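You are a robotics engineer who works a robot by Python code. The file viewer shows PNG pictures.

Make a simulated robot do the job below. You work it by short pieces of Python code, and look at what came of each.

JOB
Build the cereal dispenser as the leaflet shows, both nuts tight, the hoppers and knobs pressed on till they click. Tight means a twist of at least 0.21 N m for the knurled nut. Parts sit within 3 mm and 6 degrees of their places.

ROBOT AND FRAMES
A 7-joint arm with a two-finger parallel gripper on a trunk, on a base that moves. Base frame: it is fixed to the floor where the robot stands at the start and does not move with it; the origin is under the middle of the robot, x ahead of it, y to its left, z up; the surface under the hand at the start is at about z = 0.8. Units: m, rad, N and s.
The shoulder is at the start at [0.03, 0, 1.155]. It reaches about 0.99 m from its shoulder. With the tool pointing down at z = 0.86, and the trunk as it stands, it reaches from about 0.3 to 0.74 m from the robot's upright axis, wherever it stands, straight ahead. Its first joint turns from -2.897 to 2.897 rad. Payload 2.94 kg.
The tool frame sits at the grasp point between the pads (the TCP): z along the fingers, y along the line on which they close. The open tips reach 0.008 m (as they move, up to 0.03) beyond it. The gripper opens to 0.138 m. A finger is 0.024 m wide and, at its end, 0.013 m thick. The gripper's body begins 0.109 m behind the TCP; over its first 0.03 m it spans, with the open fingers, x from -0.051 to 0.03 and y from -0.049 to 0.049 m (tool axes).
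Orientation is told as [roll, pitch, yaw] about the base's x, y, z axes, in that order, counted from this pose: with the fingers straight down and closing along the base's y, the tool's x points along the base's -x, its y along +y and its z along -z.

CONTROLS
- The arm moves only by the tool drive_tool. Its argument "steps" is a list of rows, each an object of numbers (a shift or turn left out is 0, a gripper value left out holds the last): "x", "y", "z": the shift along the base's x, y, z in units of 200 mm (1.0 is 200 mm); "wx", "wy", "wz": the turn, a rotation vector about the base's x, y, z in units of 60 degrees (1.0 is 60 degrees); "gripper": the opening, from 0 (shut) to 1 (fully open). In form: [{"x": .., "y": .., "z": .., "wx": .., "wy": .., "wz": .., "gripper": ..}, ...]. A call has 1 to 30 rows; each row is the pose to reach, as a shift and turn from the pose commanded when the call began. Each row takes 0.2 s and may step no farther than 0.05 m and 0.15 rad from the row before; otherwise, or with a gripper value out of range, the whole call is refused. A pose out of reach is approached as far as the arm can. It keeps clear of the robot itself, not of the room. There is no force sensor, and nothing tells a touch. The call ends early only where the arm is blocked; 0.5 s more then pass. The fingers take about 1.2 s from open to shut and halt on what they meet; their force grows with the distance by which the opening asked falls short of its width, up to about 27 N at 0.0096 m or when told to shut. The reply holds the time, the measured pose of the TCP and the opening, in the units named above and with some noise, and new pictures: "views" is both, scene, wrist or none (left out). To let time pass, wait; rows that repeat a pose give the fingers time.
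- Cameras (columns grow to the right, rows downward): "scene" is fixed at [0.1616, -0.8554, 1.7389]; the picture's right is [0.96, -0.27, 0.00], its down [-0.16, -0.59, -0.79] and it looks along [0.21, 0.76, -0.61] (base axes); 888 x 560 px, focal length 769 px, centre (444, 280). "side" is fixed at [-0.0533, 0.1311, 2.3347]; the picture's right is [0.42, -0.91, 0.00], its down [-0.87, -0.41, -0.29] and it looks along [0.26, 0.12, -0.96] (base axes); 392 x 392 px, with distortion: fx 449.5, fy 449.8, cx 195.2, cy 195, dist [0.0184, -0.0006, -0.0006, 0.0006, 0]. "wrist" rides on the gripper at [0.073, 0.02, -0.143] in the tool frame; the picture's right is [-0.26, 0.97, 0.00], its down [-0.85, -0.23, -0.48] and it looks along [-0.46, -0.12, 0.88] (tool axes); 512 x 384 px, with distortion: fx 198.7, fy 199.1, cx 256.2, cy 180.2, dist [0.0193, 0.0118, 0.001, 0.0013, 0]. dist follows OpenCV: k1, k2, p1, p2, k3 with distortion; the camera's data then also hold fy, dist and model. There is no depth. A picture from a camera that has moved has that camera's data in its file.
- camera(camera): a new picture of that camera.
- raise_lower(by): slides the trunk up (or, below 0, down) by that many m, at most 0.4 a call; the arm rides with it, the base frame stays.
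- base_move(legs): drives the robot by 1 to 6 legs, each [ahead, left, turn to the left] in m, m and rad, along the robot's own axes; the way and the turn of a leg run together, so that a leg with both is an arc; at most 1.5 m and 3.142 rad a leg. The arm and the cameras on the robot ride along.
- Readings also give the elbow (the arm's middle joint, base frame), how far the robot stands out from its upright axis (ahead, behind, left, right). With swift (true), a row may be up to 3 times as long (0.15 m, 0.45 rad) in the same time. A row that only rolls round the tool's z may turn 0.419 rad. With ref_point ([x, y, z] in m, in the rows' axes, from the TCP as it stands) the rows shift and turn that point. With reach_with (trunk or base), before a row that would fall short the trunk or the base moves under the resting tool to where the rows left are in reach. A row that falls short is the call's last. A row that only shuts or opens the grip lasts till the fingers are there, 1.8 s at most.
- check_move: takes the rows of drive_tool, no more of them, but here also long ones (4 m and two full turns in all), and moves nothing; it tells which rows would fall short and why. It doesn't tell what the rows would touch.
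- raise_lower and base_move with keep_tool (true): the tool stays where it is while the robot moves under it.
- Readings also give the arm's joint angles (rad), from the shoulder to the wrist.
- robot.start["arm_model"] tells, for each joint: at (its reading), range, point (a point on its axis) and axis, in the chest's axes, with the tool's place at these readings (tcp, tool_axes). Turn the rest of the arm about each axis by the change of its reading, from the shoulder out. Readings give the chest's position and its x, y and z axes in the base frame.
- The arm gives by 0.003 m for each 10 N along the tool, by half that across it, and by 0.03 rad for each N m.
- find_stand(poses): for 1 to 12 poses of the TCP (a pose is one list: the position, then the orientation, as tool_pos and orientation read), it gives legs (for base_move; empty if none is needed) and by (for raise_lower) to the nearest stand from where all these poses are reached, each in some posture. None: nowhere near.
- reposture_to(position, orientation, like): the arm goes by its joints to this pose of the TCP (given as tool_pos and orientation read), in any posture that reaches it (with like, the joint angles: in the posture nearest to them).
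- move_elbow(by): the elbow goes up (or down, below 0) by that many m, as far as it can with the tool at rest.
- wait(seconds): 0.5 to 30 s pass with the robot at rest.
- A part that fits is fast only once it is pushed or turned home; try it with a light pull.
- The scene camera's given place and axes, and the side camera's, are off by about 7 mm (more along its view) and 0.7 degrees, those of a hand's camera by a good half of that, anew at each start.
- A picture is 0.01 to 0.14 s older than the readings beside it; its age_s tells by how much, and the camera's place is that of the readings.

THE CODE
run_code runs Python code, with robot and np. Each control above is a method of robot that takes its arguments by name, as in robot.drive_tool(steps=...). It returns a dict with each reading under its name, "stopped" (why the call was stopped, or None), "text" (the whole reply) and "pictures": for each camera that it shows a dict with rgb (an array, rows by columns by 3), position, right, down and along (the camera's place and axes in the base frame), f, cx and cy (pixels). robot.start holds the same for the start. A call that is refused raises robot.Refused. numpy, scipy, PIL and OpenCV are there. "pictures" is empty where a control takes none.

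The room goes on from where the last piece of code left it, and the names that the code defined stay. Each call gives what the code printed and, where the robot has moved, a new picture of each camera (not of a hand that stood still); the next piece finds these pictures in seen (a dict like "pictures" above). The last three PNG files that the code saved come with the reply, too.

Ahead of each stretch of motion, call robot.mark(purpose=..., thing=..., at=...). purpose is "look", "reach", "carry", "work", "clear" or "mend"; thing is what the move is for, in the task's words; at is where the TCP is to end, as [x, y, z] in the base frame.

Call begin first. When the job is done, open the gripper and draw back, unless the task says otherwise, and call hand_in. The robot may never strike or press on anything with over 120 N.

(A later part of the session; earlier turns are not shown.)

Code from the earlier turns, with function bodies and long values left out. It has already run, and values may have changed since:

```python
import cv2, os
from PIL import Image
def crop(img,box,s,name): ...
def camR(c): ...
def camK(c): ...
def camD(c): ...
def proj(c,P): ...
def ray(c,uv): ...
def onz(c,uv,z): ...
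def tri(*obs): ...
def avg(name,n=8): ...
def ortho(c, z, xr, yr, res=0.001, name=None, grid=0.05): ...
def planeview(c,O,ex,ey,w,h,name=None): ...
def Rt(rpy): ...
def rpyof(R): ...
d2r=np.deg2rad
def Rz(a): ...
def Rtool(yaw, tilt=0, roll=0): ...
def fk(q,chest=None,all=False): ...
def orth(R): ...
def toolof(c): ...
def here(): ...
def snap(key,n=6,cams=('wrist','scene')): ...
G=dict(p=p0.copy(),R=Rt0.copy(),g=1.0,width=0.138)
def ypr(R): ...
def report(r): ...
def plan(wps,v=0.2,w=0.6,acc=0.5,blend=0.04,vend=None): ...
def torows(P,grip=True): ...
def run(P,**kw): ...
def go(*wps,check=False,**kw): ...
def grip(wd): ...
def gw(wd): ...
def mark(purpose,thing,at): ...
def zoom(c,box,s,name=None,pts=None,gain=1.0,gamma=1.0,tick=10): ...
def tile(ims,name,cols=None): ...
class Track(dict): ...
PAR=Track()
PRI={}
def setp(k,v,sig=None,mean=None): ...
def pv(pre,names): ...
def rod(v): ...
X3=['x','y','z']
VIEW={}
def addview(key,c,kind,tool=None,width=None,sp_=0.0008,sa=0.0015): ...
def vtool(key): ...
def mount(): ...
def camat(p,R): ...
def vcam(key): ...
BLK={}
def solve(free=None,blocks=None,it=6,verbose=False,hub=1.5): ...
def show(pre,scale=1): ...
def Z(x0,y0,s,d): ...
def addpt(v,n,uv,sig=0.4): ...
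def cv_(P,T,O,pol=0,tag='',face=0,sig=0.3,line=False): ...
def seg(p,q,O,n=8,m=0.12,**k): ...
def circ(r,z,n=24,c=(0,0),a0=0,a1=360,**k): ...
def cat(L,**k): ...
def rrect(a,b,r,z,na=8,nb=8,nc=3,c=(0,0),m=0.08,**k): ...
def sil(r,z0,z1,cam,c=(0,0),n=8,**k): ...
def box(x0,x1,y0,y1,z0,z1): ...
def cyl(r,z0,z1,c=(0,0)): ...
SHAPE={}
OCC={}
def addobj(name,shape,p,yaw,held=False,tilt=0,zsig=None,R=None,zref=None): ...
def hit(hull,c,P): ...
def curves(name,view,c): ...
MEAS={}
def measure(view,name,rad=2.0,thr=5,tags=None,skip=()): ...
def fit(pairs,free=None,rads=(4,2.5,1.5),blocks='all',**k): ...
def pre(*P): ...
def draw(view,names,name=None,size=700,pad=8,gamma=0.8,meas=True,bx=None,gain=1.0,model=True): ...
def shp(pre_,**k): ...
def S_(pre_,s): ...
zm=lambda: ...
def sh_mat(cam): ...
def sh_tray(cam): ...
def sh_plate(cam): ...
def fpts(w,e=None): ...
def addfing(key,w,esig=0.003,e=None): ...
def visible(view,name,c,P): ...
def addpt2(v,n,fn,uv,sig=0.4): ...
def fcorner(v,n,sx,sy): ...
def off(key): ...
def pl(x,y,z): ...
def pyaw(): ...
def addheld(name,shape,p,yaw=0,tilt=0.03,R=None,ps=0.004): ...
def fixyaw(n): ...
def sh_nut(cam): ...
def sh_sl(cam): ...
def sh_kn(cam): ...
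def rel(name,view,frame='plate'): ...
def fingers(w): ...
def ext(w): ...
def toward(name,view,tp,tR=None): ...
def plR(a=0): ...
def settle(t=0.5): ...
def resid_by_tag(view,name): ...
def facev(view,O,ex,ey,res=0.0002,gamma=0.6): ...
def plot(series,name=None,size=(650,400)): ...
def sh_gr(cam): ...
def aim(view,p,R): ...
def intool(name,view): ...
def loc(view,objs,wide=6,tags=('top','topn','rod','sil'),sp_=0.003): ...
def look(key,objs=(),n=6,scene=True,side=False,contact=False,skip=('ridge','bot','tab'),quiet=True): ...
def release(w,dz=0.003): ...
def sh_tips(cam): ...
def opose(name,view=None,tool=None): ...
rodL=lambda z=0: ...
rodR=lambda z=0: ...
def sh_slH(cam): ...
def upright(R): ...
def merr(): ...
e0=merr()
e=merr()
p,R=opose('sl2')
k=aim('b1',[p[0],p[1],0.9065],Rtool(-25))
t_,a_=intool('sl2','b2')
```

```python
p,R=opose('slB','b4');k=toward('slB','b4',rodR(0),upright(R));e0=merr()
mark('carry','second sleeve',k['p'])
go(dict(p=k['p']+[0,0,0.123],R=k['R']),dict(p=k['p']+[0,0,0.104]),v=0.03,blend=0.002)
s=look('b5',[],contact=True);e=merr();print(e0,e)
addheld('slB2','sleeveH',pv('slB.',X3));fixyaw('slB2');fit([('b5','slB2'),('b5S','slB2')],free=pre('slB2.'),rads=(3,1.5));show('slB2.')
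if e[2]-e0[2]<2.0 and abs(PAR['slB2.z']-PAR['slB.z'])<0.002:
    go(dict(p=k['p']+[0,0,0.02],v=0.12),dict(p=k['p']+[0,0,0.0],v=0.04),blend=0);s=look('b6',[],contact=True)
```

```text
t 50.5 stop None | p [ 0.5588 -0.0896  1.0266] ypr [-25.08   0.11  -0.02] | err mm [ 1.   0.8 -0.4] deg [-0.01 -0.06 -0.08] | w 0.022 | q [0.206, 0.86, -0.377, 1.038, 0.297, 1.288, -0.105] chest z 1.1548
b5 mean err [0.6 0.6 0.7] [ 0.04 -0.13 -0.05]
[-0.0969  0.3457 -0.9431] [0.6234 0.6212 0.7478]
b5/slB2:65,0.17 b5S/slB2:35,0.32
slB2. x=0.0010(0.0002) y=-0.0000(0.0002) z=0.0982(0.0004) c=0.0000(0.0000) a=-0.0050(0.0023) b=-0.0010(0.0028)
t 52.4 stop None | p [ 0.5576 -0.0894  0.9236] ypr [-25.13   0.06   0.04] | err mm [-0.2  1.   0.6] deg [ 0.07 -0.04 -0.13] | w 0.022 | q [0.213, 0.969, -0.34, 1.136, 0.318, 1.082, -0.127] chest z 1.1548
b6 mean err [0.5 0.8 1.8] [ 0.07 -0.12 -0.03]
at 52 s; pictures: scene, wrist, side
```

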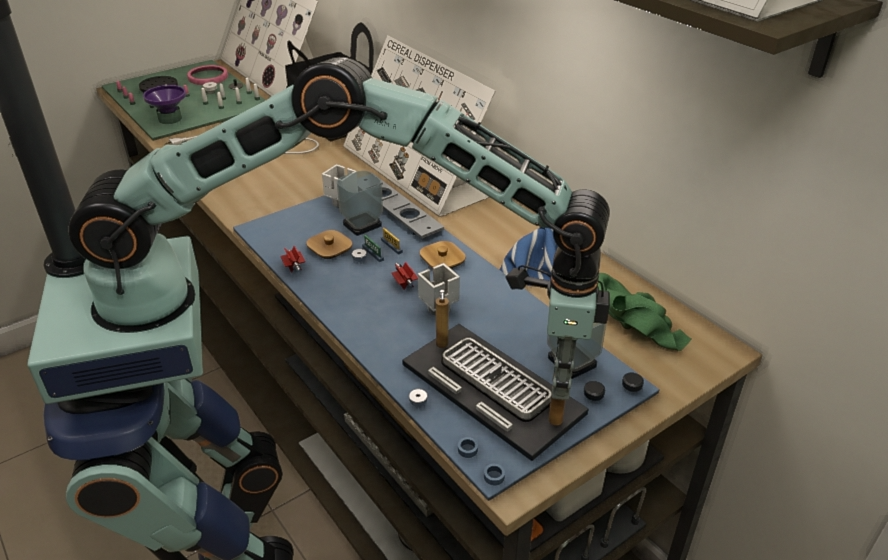

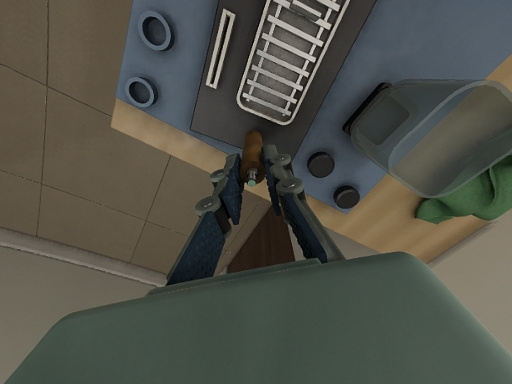

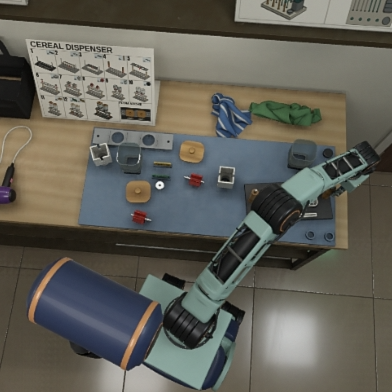

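```python
shp('BR',a=0.03,b=0.148,t=0.008,hy=(0.128,0.0003),hr=(0.005,0.001),gy=(0.056,0.001),gr=0.022,ry=0.029,rl=0.02)
def sh_br(cam):
    a,b,t,hy,hr,gy,gr,ry,rl=S_('BR','a b t hy hr gy gr ry rl')
    L=[rrect(a,b,0,0,6,24,0,face=-1,tag='top'),rrect(a,b,0,0,6,24,0,face=1,pol=1,tag='topn',sig=0.4),rrect(a,b,0,-t,6,24,0,face=1,tag='low',sig=0.7)]
    for s in(1,-1):L+=[circ(hr,0,12,(0,s*hy),pol=-1,tag='hole'),circ(gr,0,28,(0,s*gy),pol=-1,tag='big')]
    return L
SHAPE['bridge']=sh_br;OCC['bridge']=lambda s:[] if s else [box(-.03,.03,-.148,.148,-.008,0)]
pb=(pv('PbrL.',X3)+pv('PbrR.',X3))/2;print(pb,np.linalg.norm(pv('PbrL.',X3)-pv('PbrR.',X3)))
addobj('br0','bridge',pb,20.6)
shp('HP',a=0.046,r=0.025,h=0.125,ca=0.032,ch=0.012,cr=0.005,zb=0.04,t=(0.002,0.0005))
def sh_hp(cam):
    a,r,h,ca,ch,cr,zb,t=S_('HP','a r h ca ch cr zb t')
    return [rrect(a-t/2,a-t/2,r,h,6,6,5,pol=1,line=True,tag='rim',sig=0.4),rrect(ca,ca,cr,0,8,8,0,face=1,pol=-1,tag='foot',sig=0.6)]
SHAPE['hopper']=sh_hp;OCC['hopper']=lambda s:[] if s else [box(-.046,.046,-.046,.046,.035,.125),box(-.033,.033,-.033,.033,0,.035)]
addobj('hp1','hopper',(0.638,0.035,0),20,zsig=0,zref=zm);addobj('hp2','hopper',(0.372,0.567,0),25,zsig=0,zref=zm)
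tile([draw(v,['br0'],size=600) for v in['s0','w1']]+[draw('d0',['br0'],size=600)]+[draw(v,[o],size=400) for v,o in[('s0','hp2'),('w0','hp2'),('w1','hp2')]],'a.png',3)
tile([draw(v,[o],size=450) for v,o in[('s0','hp1'),('t4','hp1'),('a1','hp1'),('b4','hp1'),('b6','hp1'),('g1','hp1')]],'b.png',3)
```

```text
[0.4616 0.6147 0.8281] 0.2549381889541256
at 52 s; pictures: a.png, b.png
```

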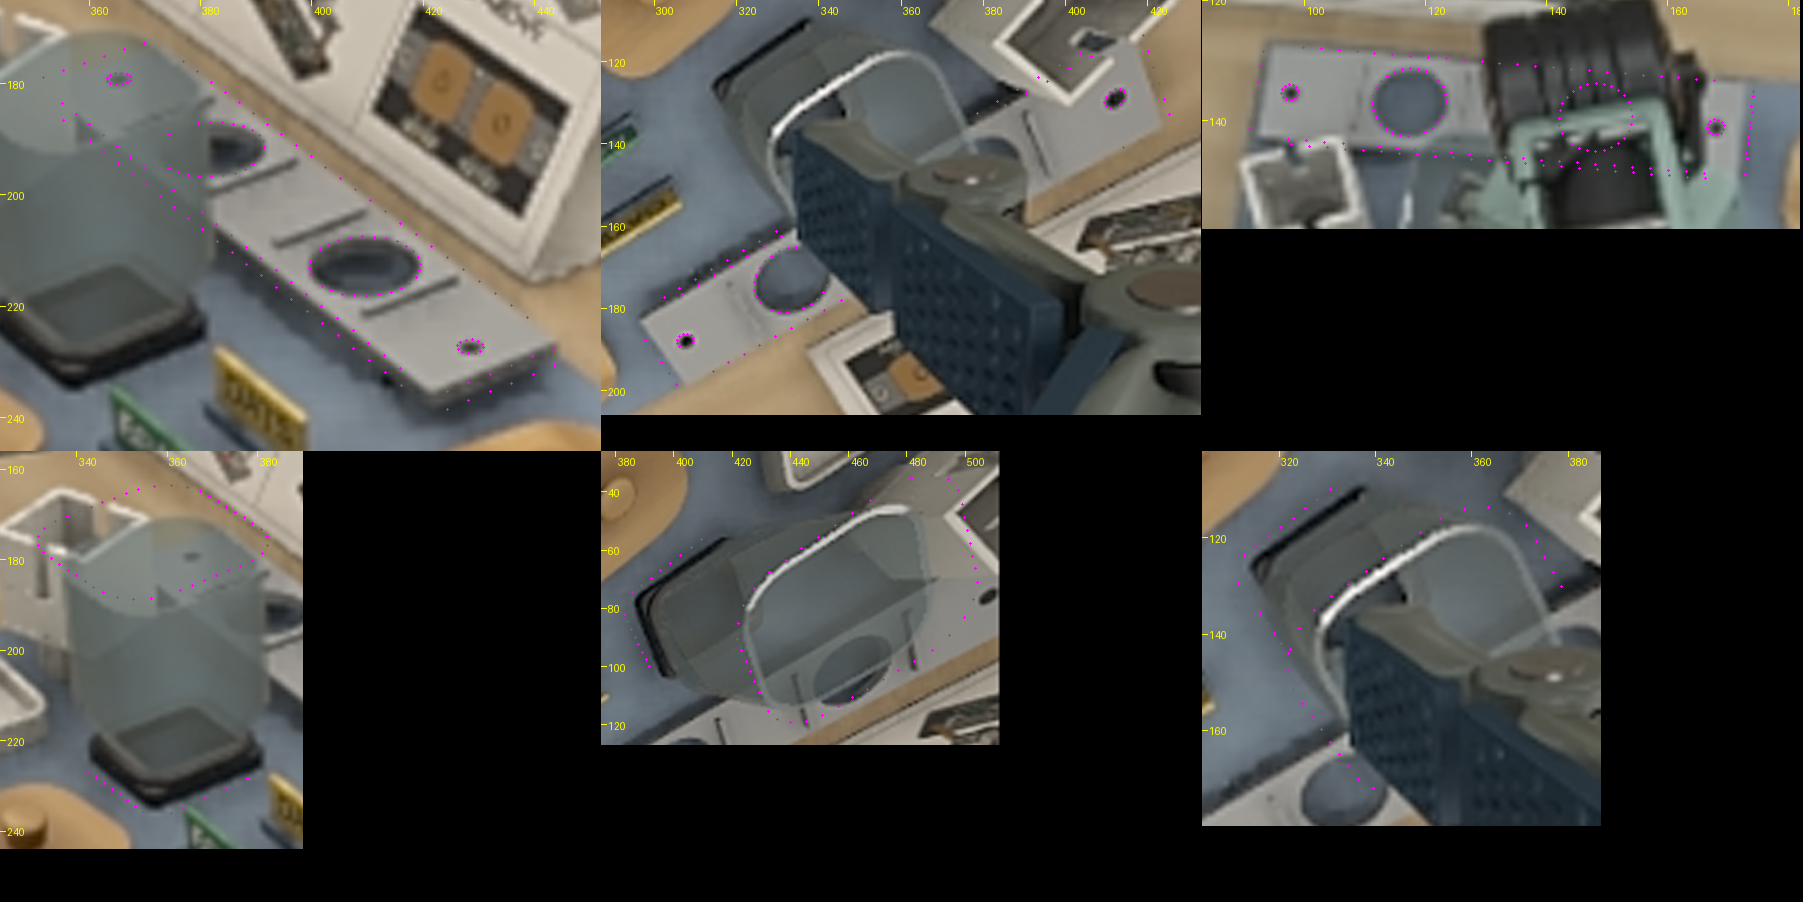

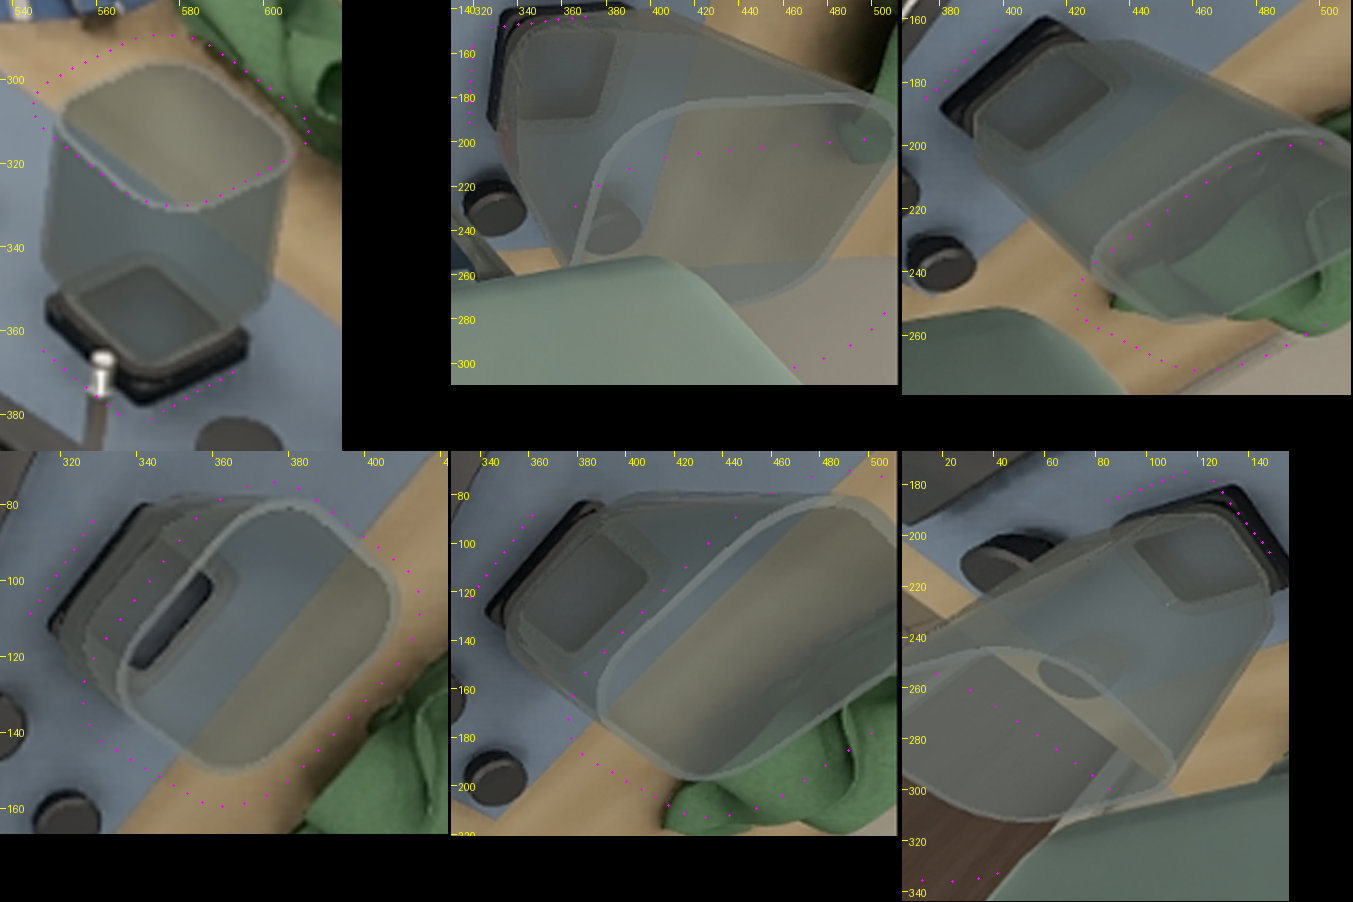

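```python
shp('HP',a=0.041,b=0.041,r=0.022,h=0.114,ca=0.031,cb=0.031)
def sh_hp(cam):
    a,b,r,h,ca,cb,ch,cr,zb,t=S_('HP','a b r h ca cb ch cr zb t')
    return [rrect(a-t/2,b-t/2,r,h,6,6,5,pol=1,line=True,tag='rim',sig=0.4),rrect(ca,cb,cr,0,8,8,0,face=1,pol=-1,tag='foot',sig=0.6)]
SHAPE['hopper']=sh_hp
def manual(view,name,tag,uvs,sig=0.7):
    uvs=np.array(uvs,float)
    def f():
        c=vcam(view);C,p,R=curves(name,view,c);P=np.vstack([cu['P'] for cu in C if cu['tag']==tag]);T=np.vstack([cu['T'] for cu in C if cu['tag']==tag])
        uv=proj(c,P@R.T+p);t=proj(c,(P+1e-4*T)@R.T+p)-uv;t/=np.linalg.norm(t,axis=1,keepdims=True)
        j=np.argmin(np.linalg.norm(uvs[:,None]-uv[None],axis=2),1);d=uvs-uv[j];return (d[:,0]*t[j,1]-d[:,1]*t[j,0])/sig
    BLK['m:%s:%s:%s'%(view,name,tag)]=f
def dropm():
    for k in list(BLK):
        if k.startswith('m:'):BLK.pop(k)
setp('hp1.x',0.642,.02);setp('hp1.y',0.039,.02);setp('hp1.c',d2r(15),.3);setp('hp2.x',0.374,.02);setp('hp2.y',0.566,.02)
for k in['a','b','h','r','ca','cb']:PRI['HP.'+k]=(PAR['HP.'+k],0.008)
manual('s0','hp1','rim',[(390+x/5,280+y/5) for x,y in[(803,160),(850,104),(930,80),(1030,125),(1083,185),(1030,238),(955,256),(870,218)]])
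manual('b4','hp1','rim',[(335.5,130),(345,109),(360,91),(380,80.5),(396,90),(408,106),(398,124),(382,141),(364,150.5),(348,143)])
manual('s0','hp2','rim',[(225+x/5.5,155+y/5.5) for x,y in[(617,148),(670,115),(755,86),(825,112),(862,145),(800,178),(720,205),(650,182)]])
manual('w1','hp2','rim',[(328,138),(338,128),(350,120),(360,117.5),(369,126),(375,137),(329,148)])
solve(pre('hp','HP'),it=15,hub=5);dropm()
hv=[('s0','hp1'),('t4','hp1'),('t6','hp1'),('a1','hp1'),('b1','hp1'),('b4','hp1'),('g1','hp1'),('s0','hp2'),('w0','hp2'),('w1','hp2')]
fit(hv,free=pre('hp','HP'),rads=(3,2,1.5),thr=2.5,skip=())
VIEW['s0']['objs']=VIEW['w1']['objs']=VIEW['w0']['objs']=['sl1','sl2','hp2']
VIEW['d0']['excl']=[(128,110,167,250),(88,142,112,166)];VIEW['w1']['excl']=[(365,84,430,133)]
fit([(v,'br0') for v in['s0','w1','w0','d0']],free=pre('br0','BR'),rads=(2.5,1.5))
for k in['hp1.','hp2.','HP.','br0.','BR.']:show(k)
p,R=opose('br0');print('hopper in bridge frame',R.T@(opose('hp2')[0]-p))
tile([draw(v,[o],size=400) for v,o in[('s0','hp1'),('t4','hp1'),('b4','hp1'),('s0','hp2'),('w0','hp2'),('w1','hp2'),('s0','br0'),('w0','br0')]],'b.png',4)
```

```text
s0/hp1:60,0.31 t4/hp1:41,0.31 t6/hp1:31,0.31 a1/hp1:40,0.47 b1/hp1:27,0.30 b4/hp1:52,0.28 g1/hp1:40,0.54 s0/hp2:53,0.44 w0/hp2:59,0.55 w1/hp2:39,0.48
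s0/br0:98,0.08 w1/br0:62,0.08 w0/br0:44,0.06 d0/br0:90,0.08
hp1. x=0.6451(0.0001) y=0.0440(0.0001) z=0.0000(0.0000) c=0.2861(0.0043) a=0.0000(0.0000) b=0.0000(0.0000)
hp2. x=0.3744(0.0002) y=0.5748(0.0002) z=0.0000(0.0000) c=0.3660(0.0094) a=0.0000(0.0000) b=0.0000(0.0000)
HP. a=0.0396(0.0003) r=0.0228(0.0004) h=0.1086(0.0001) ca=0.0316(0.0002) ch=0.0120(0.0030) cr=0.0050(0.0030) zb=0.0400(0.0030) t=0.0020(0.0005) b=0.0408(0.0003) cb=0.0340(0.0001)
br0. x=0.4616(0.0001) y=0.6148(0.0002) z=0.8280(0.0002) c=0.3598(0.0012) a=0.0000(0.0000) b=0.0000(0.0000)
BR. a=0.0299(0.0001) b=0.1437(0.0002) t=0.0006(0.0005) hy=0.1279(0.0002) hr=0.0039(0.0001) gy=0.0559(0.0001) gr=0.0221(0.0001) ry=0.0290(0.0030) rl=0.0200(0.0030)
hopper in bridge frame [-0.0957 -0.0067 -0.0182]
at 52 s; pictures: b.png
```

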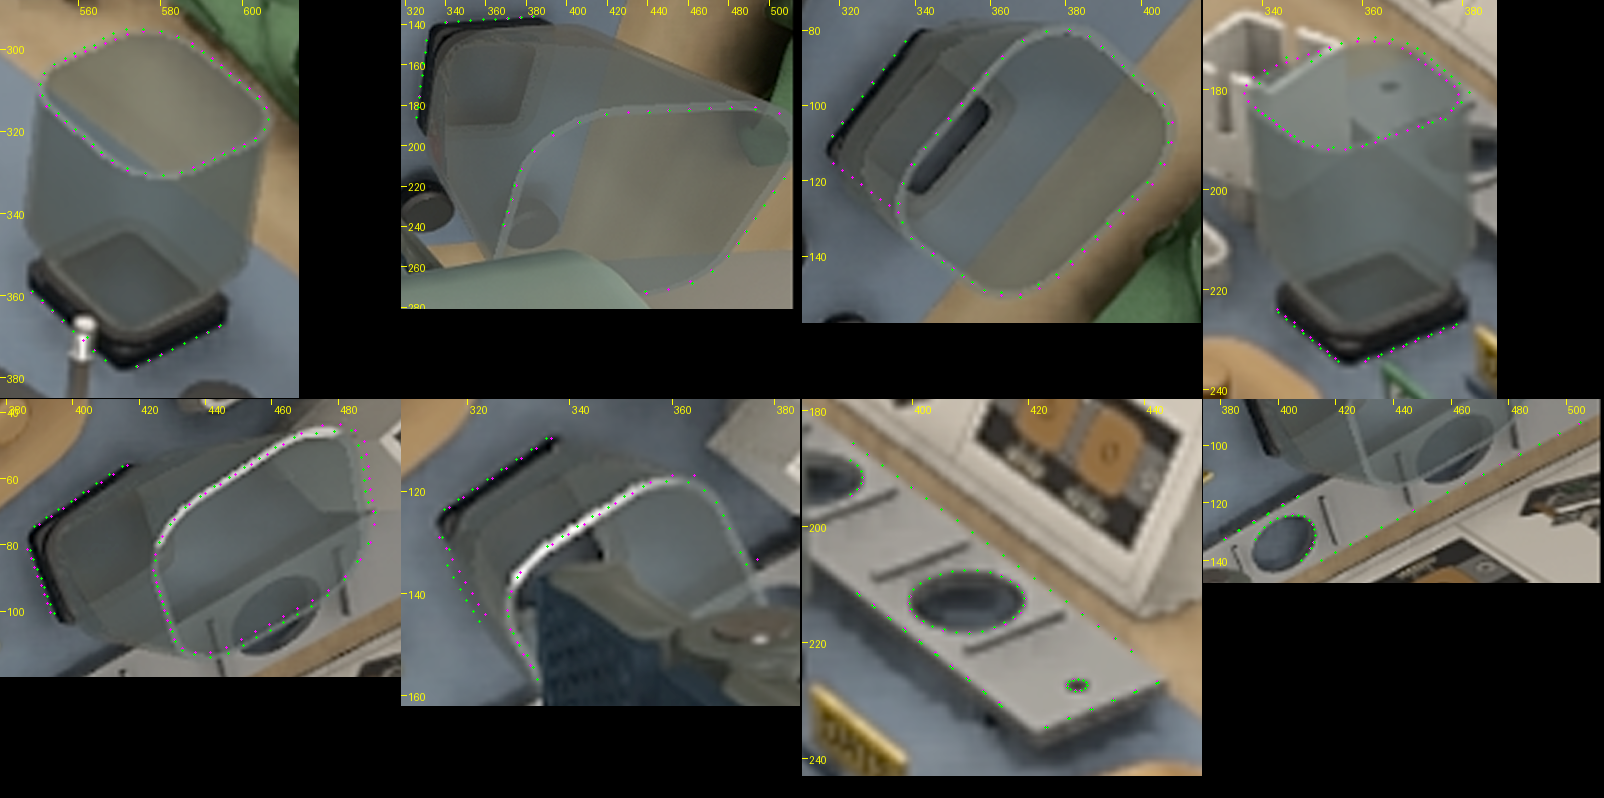

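```python
cS,cD=vcam('s0'),vcam('d0')
TR,e=tri((cS,(495.1,89.9)),(cD,(153.5,47.8)));BR_,e=tri((cS,(439.5,215.1)),(cD,(154.8,125.1)));BL,e=tri((cS,(343.1,145.5)),(cD,(42.3,116.4)));TL=TR+BL-BR_
print(TR,BR_,BL)
def leaf(a,b): return TL+a*(TR-TL)+b*(BL-TL)
def fr(X,Y): return leaf(X/1300*1.04-.02,Y/950*1.04-.02)
key={'s10':fr(1115,530),'s10i':fr(1200,405),'s9':fr(875,520),'s8':fr(640,520),'above':fr(1055,800),'final':fr(700,780)}
nl=np.cross(TR-TL,BL-TL);nl/=np.linalg.norm(nl);print(nl)
for p_,yw_,tl_ in[((0.555,0.53,0.945),-25,0),((0.54,0.57,0.96),-25,0),((0.53,0.59,0.97),-20,10),((0.52,0.60,0.97),-10,15)]:
    R_=Rtool(yw_,tl_);c=camat(np.array(p_),R_)
    F=np.vstack(fingers(0.05)+[box(-.06,.1,-.06,.06,-.25,-.105)])@R_.T+p_
    print(p_,yw_,tl_,'clear',np.min(np.abs((F-TL)@nl)).round(3),{k:(proj(c,v).round(0).tolist(),round(float(np.linalg.norm(proj(c,v+0.001*(TR-TL)/0.43)-proj(c,v))),2)) for k,v in key.items()})
```

```text
[0.6924 0.6265 1.0631] [0.5526 0.5735 0.803 ] [0.402  0.9657 0.8038]
[ 0.809   0.3117 -0.4983]
(0.555, 0.53, 0.945) -25 0 clear 0.034 {'s10': ([390.0, 110.0], 1.43), 's10i': ([409.0, 166.0], 1.48), 's9': ([507.0, -14.0], 2.99), 's8': ([900.0, -424.0], 15.84), 'above': ([333.0, 60.0], 1.12), 'final': ([453.0, -117.0], 2.84)}
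(0.54, 0.57, 0.96) -25 0 clear 0.041 {'s10': ([347.0, 147.0], 1.06), 's10i': ([359.0, 196.0], 1.08), 's9': ([421.0, 64.0], 1.7), 's8': ([559.0, -94.0], 4.13), 'above': ([306.0, 96.0], 0.89), 'final': ([387.0, -26.0], 1.66)}
(0.53, 0.59, 0.97) -20 10 clear 0.047 {'s10': ([326.0, 158.0], 0.91), 's10i': ([330.0, 204.0], 0.87), 's9': ([396.0, 95.0], 1.42), 's8': ([516.0, -17.0], 3.05), 'above': ([294.0, 99.0], 0.83), 'final': ([383.0, -10.0], 1.62)}
(0.52, 0.6, 0.97) -10 15 clear 0.055 {'s10': ([311.0, 172.0], 0.82), 's10i': ([310.0, 214.0], 0.78), 's9': ([380.0, 129.0], 1.18), 's8': ([482.0, 60.0], 2.02), 'above': ([289.0, 109.0], 0.78), 'final': ([384.0, 28.0], 1.36)}
at 52 s; pictures: none, as the robot has not moved
```

```python
mark('clear','second sleeve',G['p']+[0,0,0.07])
release(0.04,0.002)
mark('look','leaflet, on the way to the bridge',[0.548,0.545,0.955])
go(dict(p=G['p']+[0,0,0.085],g=gw(0.045)),dict(p=[0.545,0.36,1.005]),dict(p=[0.548,0.545,0.957]),v=0.25,blend=0.035)
s=look('l1',n=16)
c=vcam('l1')
def leafview(c,a0,a1,b0,b1,w,name=None,gamma=0.9):
    h=int(w*(b1-b0)*0.3/((a1-a0)*0.42));a,b=np.meshgrid(np.linspace(a0,a1,w),np.linspace(b0,b1,h))
    uv=proj(c,TL+a[...,None]*(TR-TL)+b[...,None]*(BL-TL)).astype(np.float32);im=cv2.remap(c['rgb'],uv[...,0],uv[...,1],cv2.INTER_LANCZOS4)
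    I=Image.fromarray(((im/255.)**gamma*255).astype(np.uint8))
    if name:I.save(name)
    return I
leafview(c,0.5,1.02,0.35,1.02,1200,'a.png')
```

```text
t 53.1 stop None | p [ 0.5572 -0.0892  0.9256] ypr [-25.1    0.16  -0.03] | err mm [-0.6  1.2  0.7] deg [-0.04 -0.1  -0.1 ] | w 0.0398 | q [0.213, 0.965, -0.342, 1.136, 0.318, 1.084, -0.126] chest z 1.1548
t 57.9 stop None | p [0.5493 0.5458 0.9575] ypr [-25.14  -0.08  -0.1 ] | err mm [1.3 0.8 0.5] deg [-0.    0.15 -0.14] | w 0.0443 | q [-0.667, 1.208, -0.269, 0.536, 0.255, 1.415, 0.965] chest z 1.1553
l1 mean err [1.4 0.6 1.2] [ 0.05  0.07 -0.03]
at 58 s; pictures: scene, wrist, side, a.png
```

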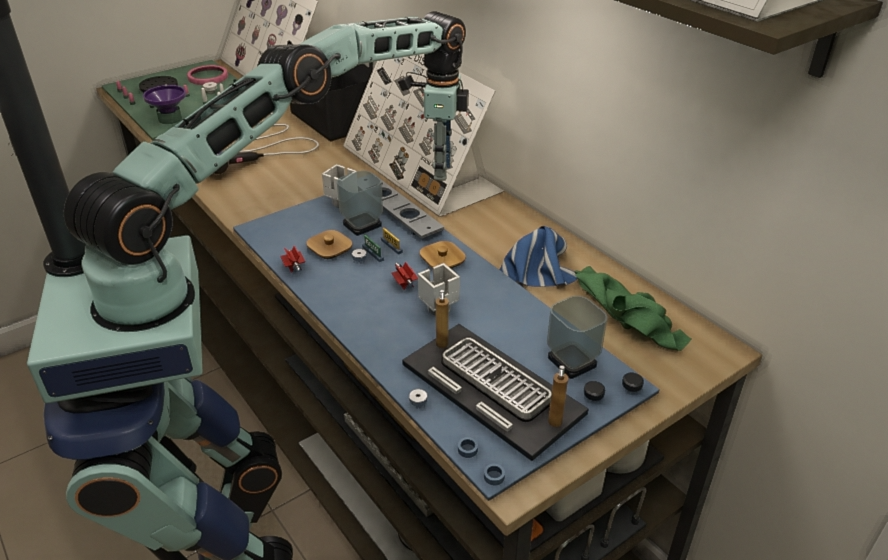

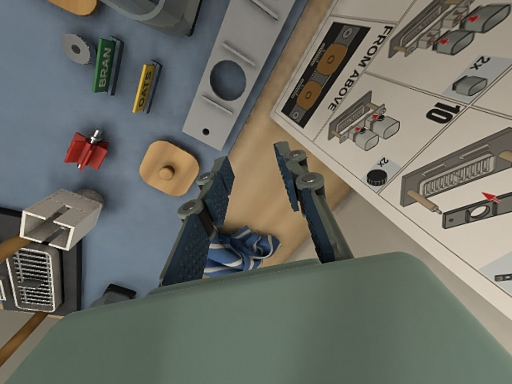

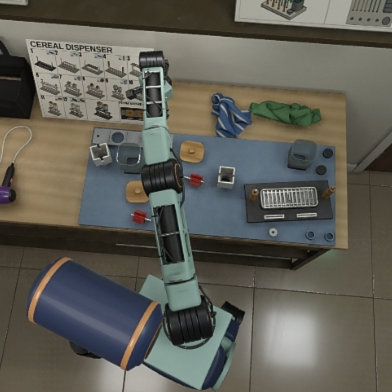

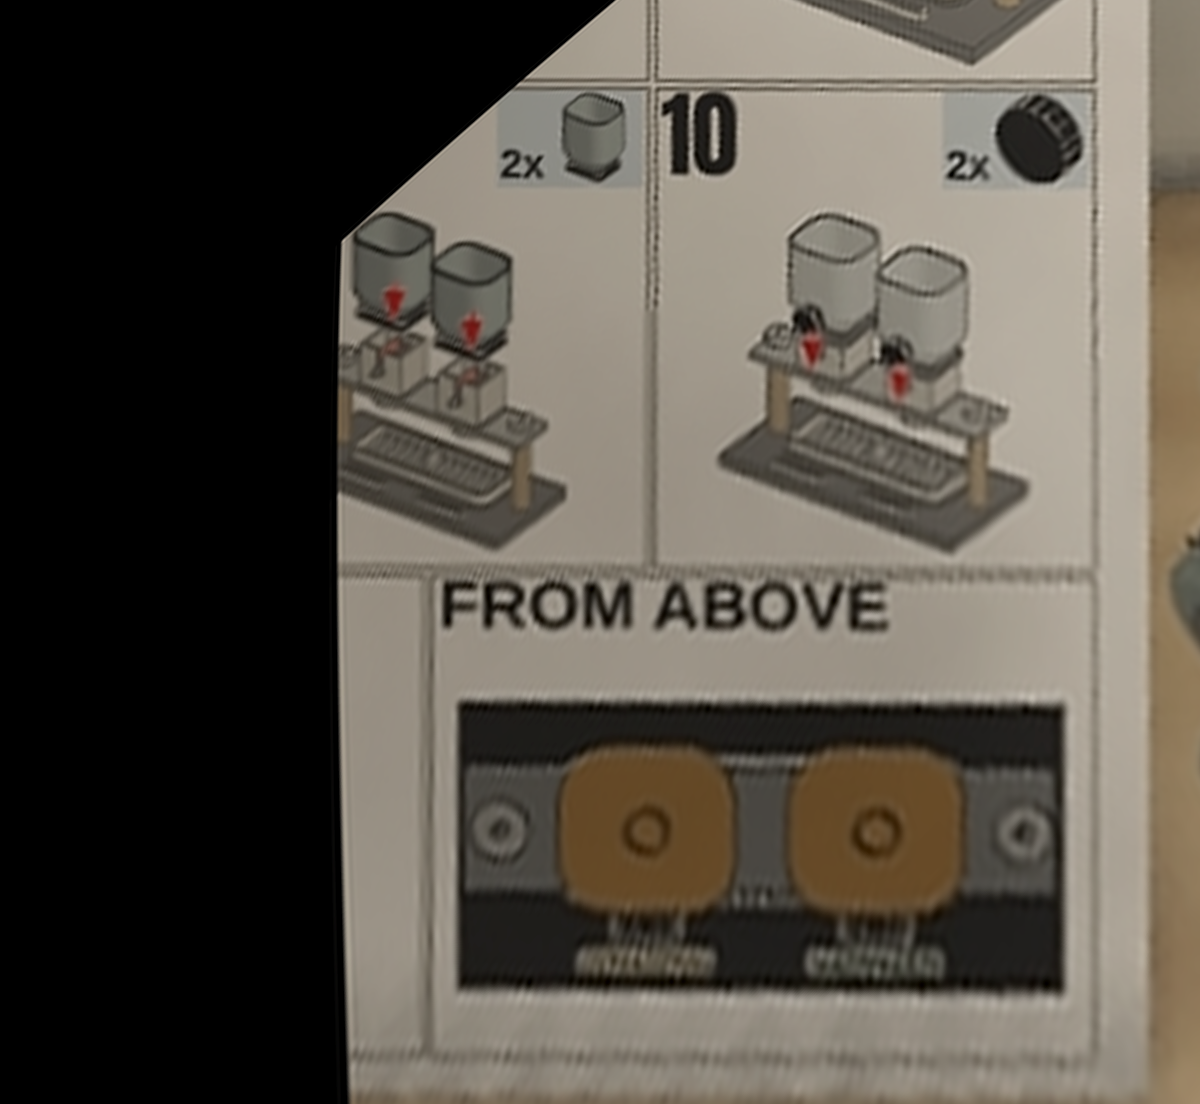

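```python
VIEW['l1']['objs']=['hp2']
loc('l1',['br0','nut2','mat','plate'],wide=3,tags=('top','topn','hole','big'))
zoom(vcam('l1'),(0,0,310,270),4.2,'a.png',gamma=0.8,tick=20)
leafview(vcam('l1'),0.72,1.02,0.08,0.4,700,'b.png')
```

```text
l1/br0:59,0.21
l1/br0:59,0.21 l1/nut2:30,0.21 l1/mat:16,0.40 l1/plate:45,0.21
l1. x=0.0015(0.0002) y=0.0003(0.0001) z=-0.0002(0.0003) a=-0.0013(0.0005) b=0.0020(0.0012) c=0.0002(0.0003)
at 58 s; pictures: a.png, b.png
```

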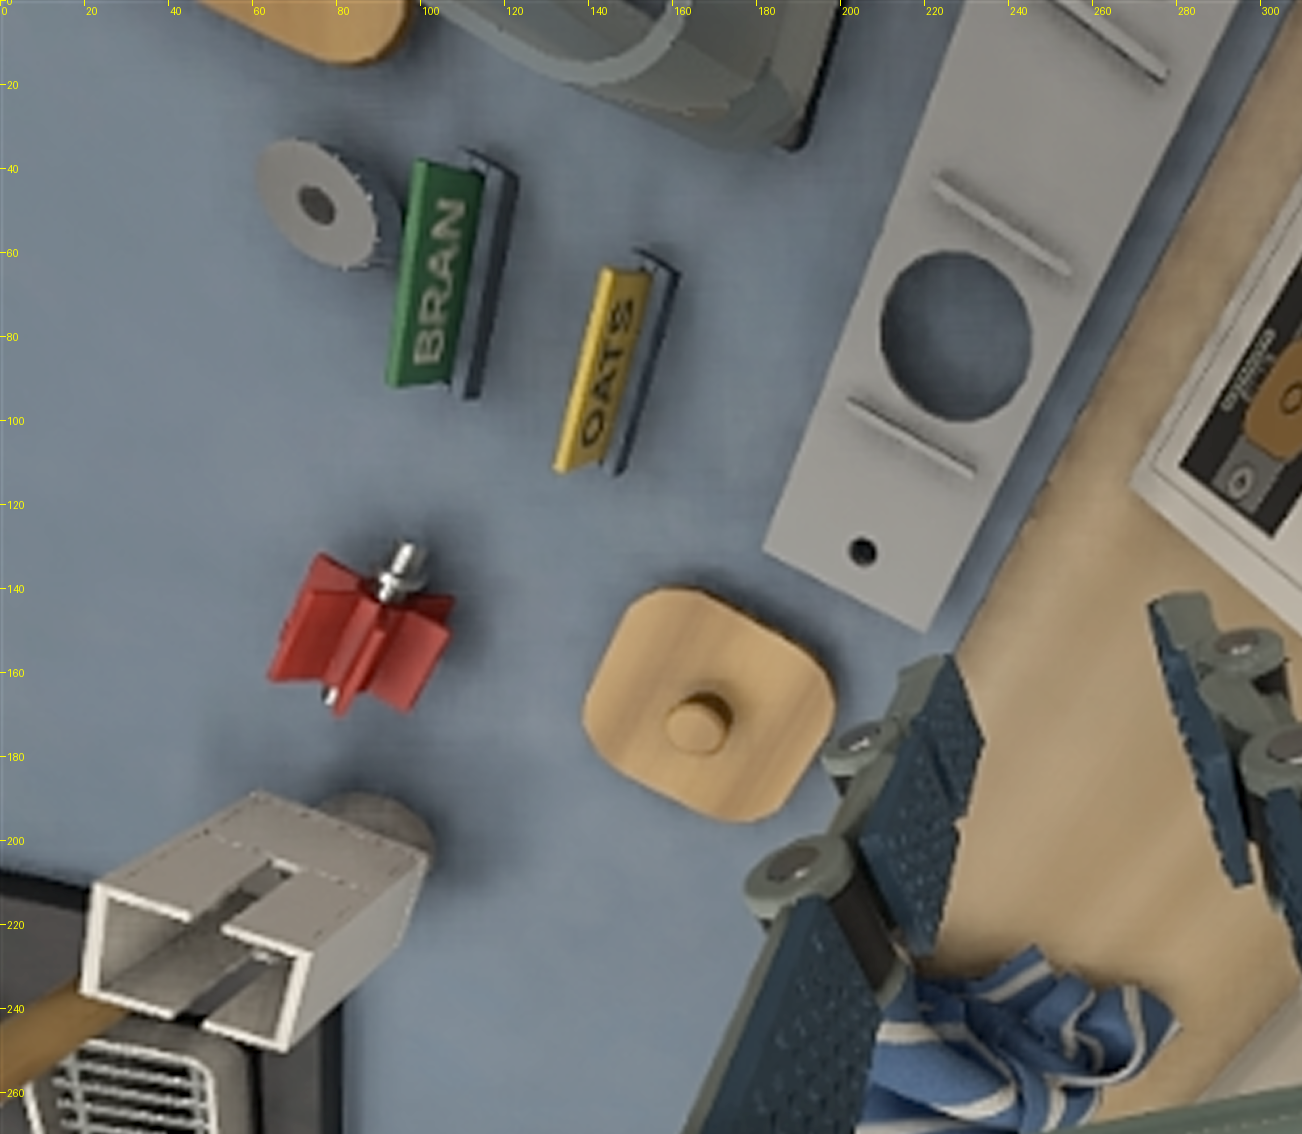

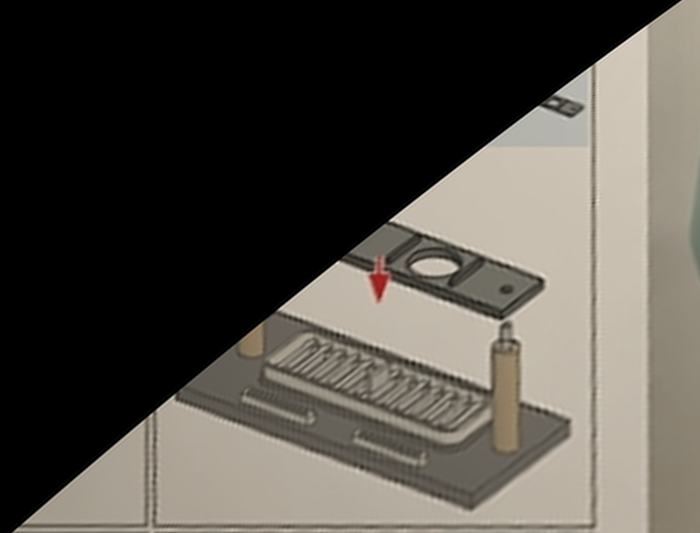

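```python
solve()
p,R=opose('br0');yw=np.rad2deg(PAR['br0.c']);print(p,yw)
mark('reach','bridge',[p[0],p[1],0.845])
go(dict(p=[p[0],p[1],0.957],R=Rtool(yw),g=gw(0.099)),dict(p=[p[0],p[1],0.885]),v=0.15,blend=0.025)
s=look('r1',['hp2'])
loc('r1',['br0','nut2','mat'],wide=3,tags=('top','topn','hole','big'));print(intool('br0','r1'))
draw('r1',['br0','nut2'],'a.png',size=1200,bx=(40,0,470,270),gamma=0.8)
```

```text
[0.4614 0.6147 0.8283] 20.597582400776133
t 60.5 stop None | p [0.4611 0.6149 0.8855] ypr [20.68  0.08 -0.05] | err mm [-0.3  0.2  0.5] deg [-0.02 -0.09  0.09] | w 0.0993 | q [-0.827, 1.147, -0.175, 0.862, 0.173, 1.143, 0.321] chest z 1.1553
r1 mean err [0.4 0.3 0.9] [-0.02 -0.14  0.11]
r1/br0:99,0.20
r1/br0:105,0.21 r1/mat:21,0.42
r1. x=0.0010(0.0001) y=-0.0004(0.0001) z=-0.0003(0.0001) a=0.0002(0.0010) b=-0.0003(0.0014) c=0.0002(0.0006)
(array([0.0012, 0.0008, 0.0568]), array([-0.1205,  0.1413,  0.0578]))
at 60 s; pictures: scene, wrist, side, a.png
```

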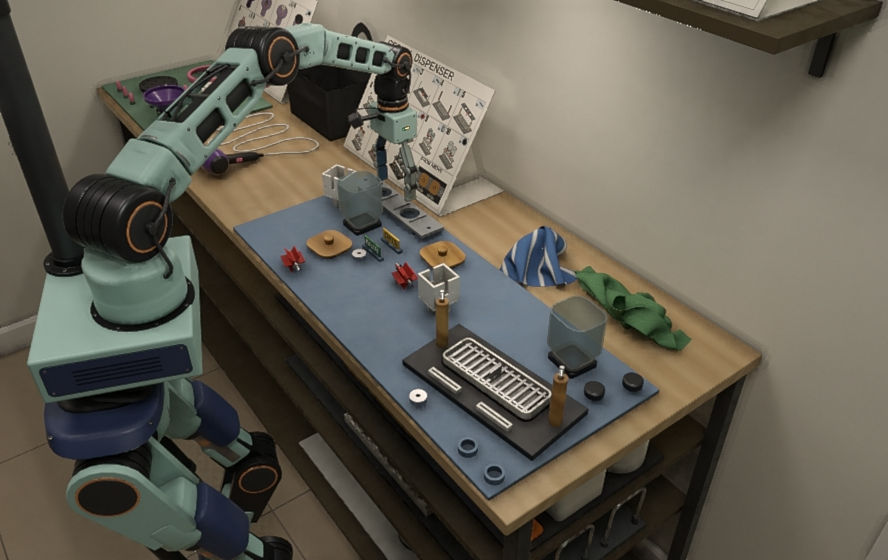

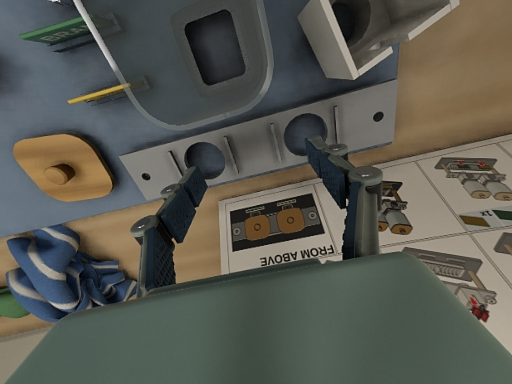

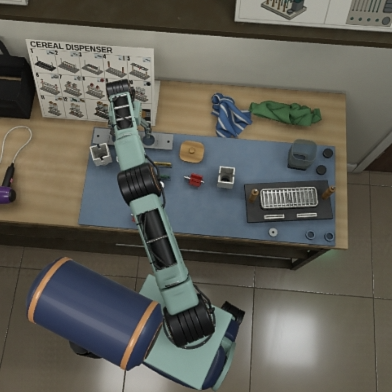

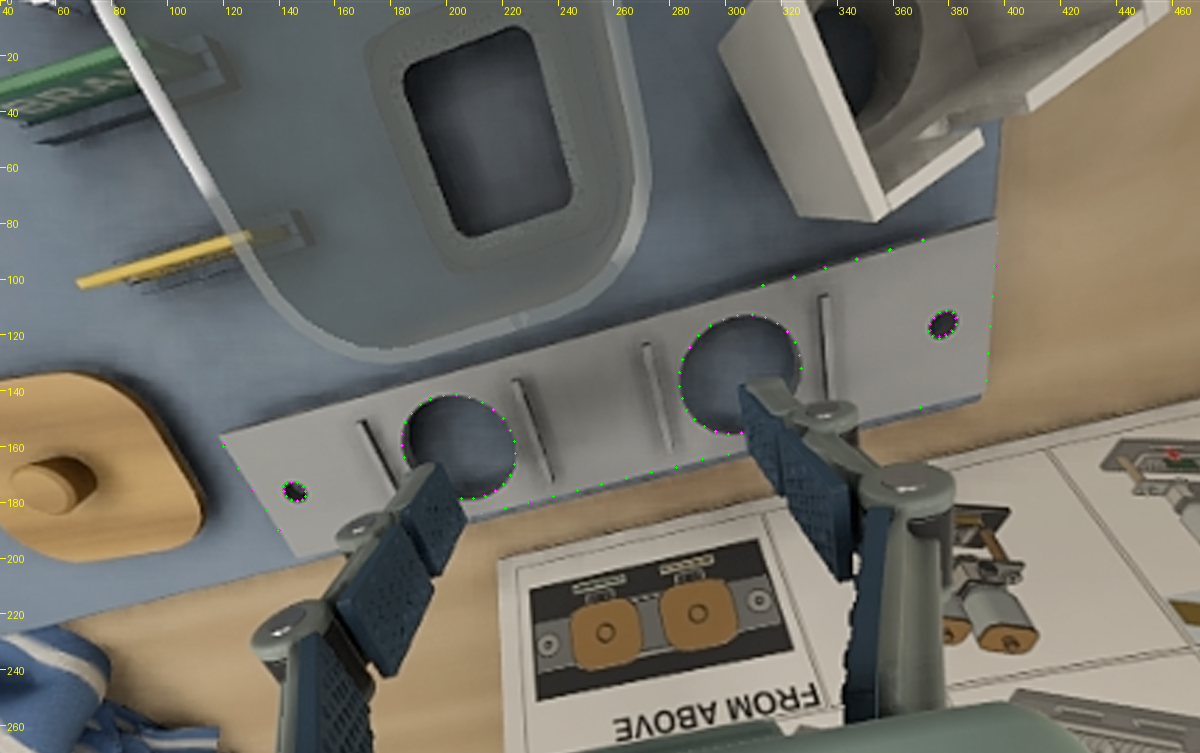

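```python
fit([('r1','br0'),('l1','br0')],rads=(1.5,));show('BR.')
p,R=opose('br0');yw=np.rad2deg(PAR['br0.c'])
k=aim('r1',[p[0],p[1],0.8445],Rtool(yw));e0=merr()
mark('reach','bridge',k['p'])
go(k,v=0.07)
s=look('r2',['hp2'])
loc('r2',['br0','mat'],wide=3,tags=('top','topn','hole','big'));t_,a_=intool('br0','r2');print(t_,a_)
if np.abs(t_[:2]).max()<0.002 and merr()[2]<2.5 and np.abs(pv('r2.',X3)).max()<0.003:
    grip(0.055);s=look('r3',['hp2'])
```

```text
r1/br0:105,0.11 l1/br0:59,0.07
BR. a=0.0298(0.0001) b=0.1437(0.0002) t=0.0006(0.0005) hy=0.1279(0.0002) hr=0.0045(0.0001) gy=0.0559(0.0001) gr=0.0224(0.0000) ry=0.0290(0.0030) rl=0.0200(0.0030)
t 61.9 stop None | p [0.4614 0.6171 0.8433] ypr [20.63  0.07 -0.1 ] | err mm [ 1.3  2.1 -1. ] deg [-0.07 -0.27  0.15] | w 0.0993 | q [-0.826, 1.213, -0.166, 0.852, 0.175, 1.086, 0.325] chest z 1.1553
r2 mean err [1.4 1.3 0.3] [ 0.04 -0.31  0.19]
r2/br0:73,0.17
r2/br0:78,0.18 r2/mat:18,0.20
r2. x=0.0010(0.0001) y=-0.0003(0.0001) z=-0.0002(0.0001) a=0.0003(0.0009) b=-0.0009(0.0013) c=-0.0004(0.0006)
[ 0.0008 -0.0004  0.0159] [-0.0725  0.208   0.0168]
t 63.4 stop None | p [0.462  0.6166 0.844 ] ypr [20.73 -0.27  0.13] | err mm [ 1.9  1.6 -0.3] deg [0.02 0.13 0.25] | w 0.0666 | q [-0.82, 1.216, -0.162, 0.843, 0.176, 1.094, 0.321] chest z 1.1553
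r3 mean err [2.  0.8 0.9] [0.11 0.02 0.17]
at 63 s; pictures: scene, wrist, side
```

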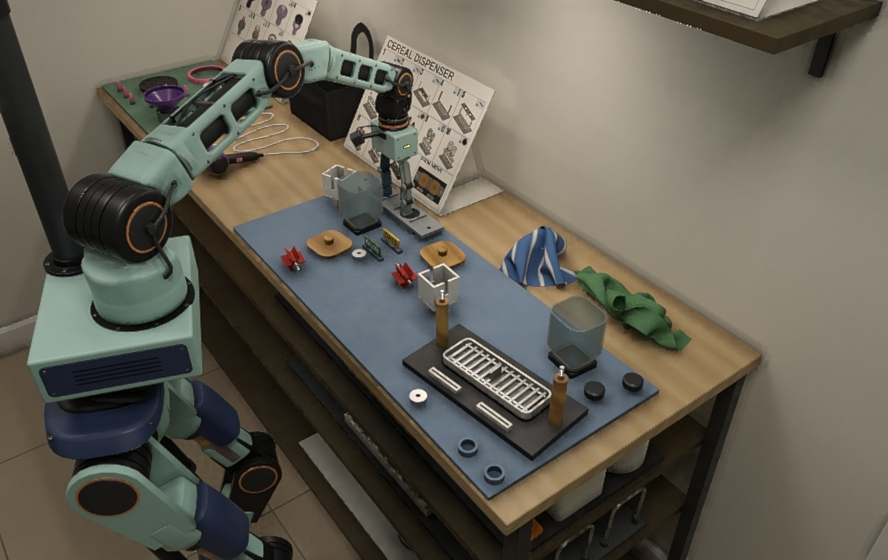

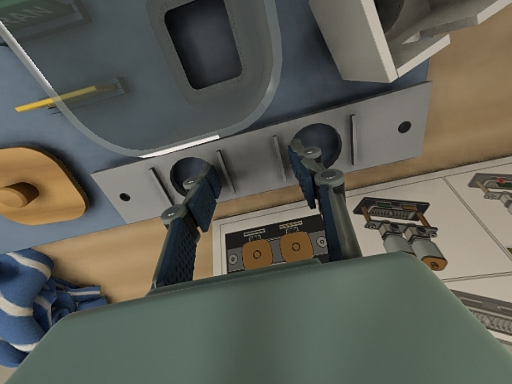

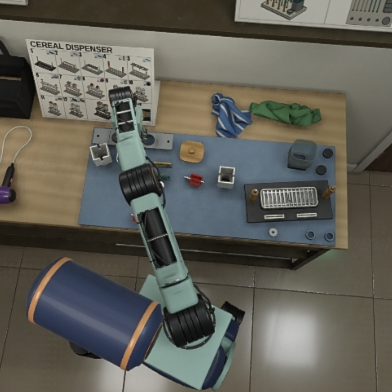

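```python
leafview(vcam('r3'),0.15,0.72,0.66,1.0,1100,'b.png')
addheld('brH','bridge',t_);setp('BR.t',0.007,0.002)
fit([('r3','brH')],free=pre('brH'),rads=(3,1.5),skip=('low',));show('brH.')
hv=pl(PAR['PL.rx'],0,PAR['PL.rh']+0.008+0.008+0.016)
mark('carry','bridge',pl(PAR['PL.rx'],0,0.0984+0.008+0.016))
go(dict(p=[G['p'][0],G['p'][1],1.01],v=0.12),dict(p=[hv[0],hv[1],1.01],R=Rtool(pyaw())),dict(p=hv,v=0.08),v=0.2,blend=0.035)
s=look('r4',side=True)
```

```text
r3/brH:59,0.13
brH. x=0.0006(0.0001) y=0.0001(0.0001) z=0.0162(0.0001) c=-0.0020(0.0009) a=-0.0050(0.0015) b=0.0088(0.0054)
t 69.6 stop None | p [0.4965 0.0253 0.9758] ypr [28.35  0.05 -0.36] | err mm [0.2 2.5 0.7] deg [-0.29 -0.21 -0.03] | w 0.0666 | q [0.061, 0.632, -0.251, 1.585, 0.18, 0.942, -0.867] chest z 1.1549
r4 mean err [0.4 1.7 1.4] [-0.22 -0.22 -0.  ]
at 70 s; pictures: scene, wrist, side, b.png
```

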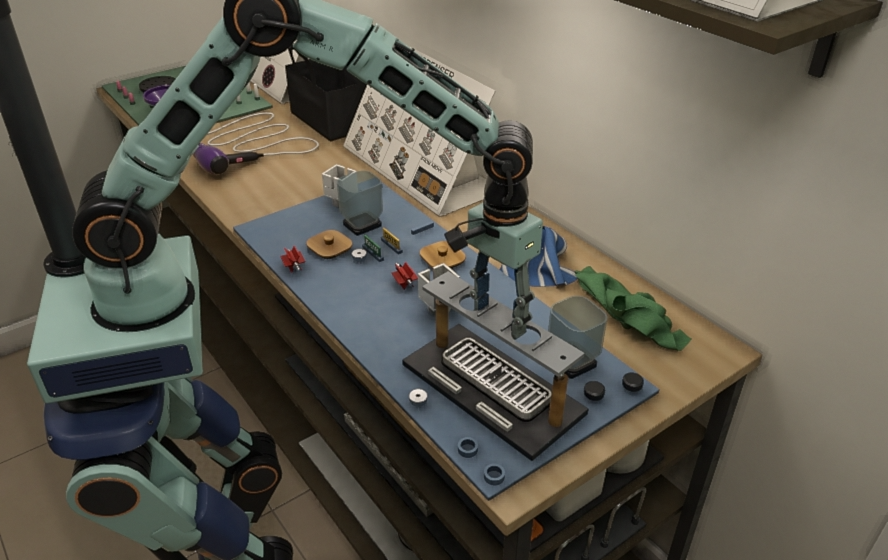

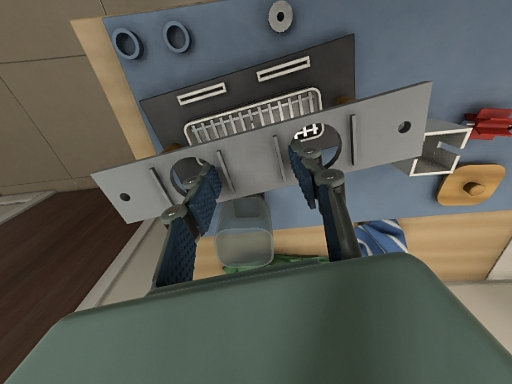

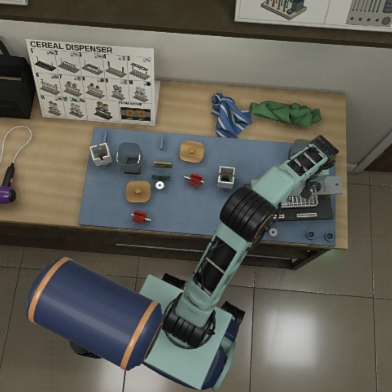

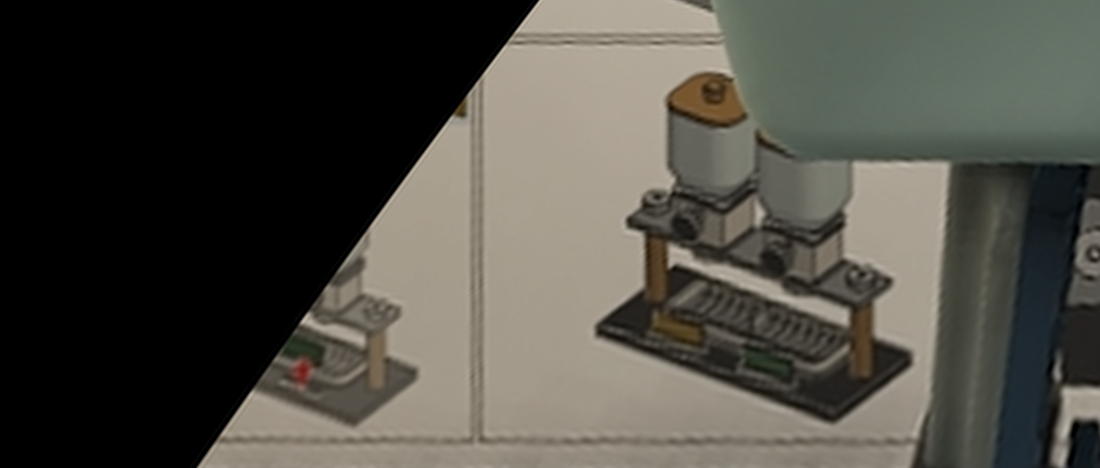

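```python
addobj('slPL','sleeveH',rodL(0),0);addobj('slPR','sleeveH',rodR(0),0);fixyaw('slPL');fixyaw('slPR')
for v in('r4','r4S'):VIEW[v]['objs']=['brH','slPL','slPR'];VIEW[v]['skip']=('ridge','bot','tab','rod')
addheld('brH2','bridge',pv('brH.',X3))
loc('r4',['plate','nut1','trayP','mat'],wide=4)
fit([('r4','brH2')],free=pre('brH2'),rads=(3,1.5),skip=('low',))
print(rel('brH2','r4'))
fit([('r4','brH2'),('r4S','brH2'),('r4S','plate')],free=lambda k:k.startswith(('brH2','r4.')) or k=='BR.t',rads=(2,1.5));show('brH2.');show('r4.');show('BR.')
def holes(name,view):
    p,R=opose(name,view);q,Q=opose('plate')
    for s_ in(1,-1):print('hole',((Q.T@(p+R@[0,s_*PAR['BR.hy'],0]-q)-[PAR['PL.rx'],s_*PAR['PL.ry'],PAR['PL.h']])*1000).round(2))
print(rel('brH2','r4'));holes('brH2','r4')
tile([draw('r4',['brH2','plate','nut1','trayP'],size=1000,bx=(80,0,440,240)),draw('r4S',['brH2','plate'],size=700,bx=(400,265,600,460))],'a.png')
```

```text
r4/plate:10,0.10
r4/plate:86,0.08 r4/nut1:31,0.10 r4/trayP:52,0.08 r4/mat:29,0.14
r4. x=-0.0003(0.0002) y=-0.0009(0.0002) z=0.0001(0.0002) a=0.0013(0.0009) b=-0.0004(0.0012) c=0.0005(0.0005)
r4/brH2:94,0.10
(array([ 0.0074, -0.    ,  0.138 ]), array([-0.0715, -0.222 , -0.478 ]))
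r4/brH2:114,0.17 r4S/brH2:117,0.19 r4S/plate:131,0.13
brH2. x=0.0006(0.0000) y=-0.0001(0.0001) z=0.0161(0.0001) c=-0.0007(0.0006) a=-0.0028(0.0010) b=-0.0064(0.0030)
r4. x=-0.0004(0.0001) y=-0.0010(0.0001) z=-0.0001(0.0001) a=0.0019(0.0007) b=-0.0007(0.0007) c=0.0008(0.0005)
BR. a=0.0298(0.0001) b=0.1437(0.0002) t=0.0051(0.0003) hy=0.1279(0.0002) hr=0.0045(0.0001) gy=0.0559(0.0001) gr=0.0224(0.0000) ry=0.0290(0.0030) rl=0.0200(0.0030)
(array([ 0.0073, -0.0002,  0.1378]), array([ 0.0052, -0.5446, -0.3756]))
hole [ -0.8   -0.38 136.97]
hole [ -0.8   -0.07 138.65]
at 70 s; pictures: a.png
```

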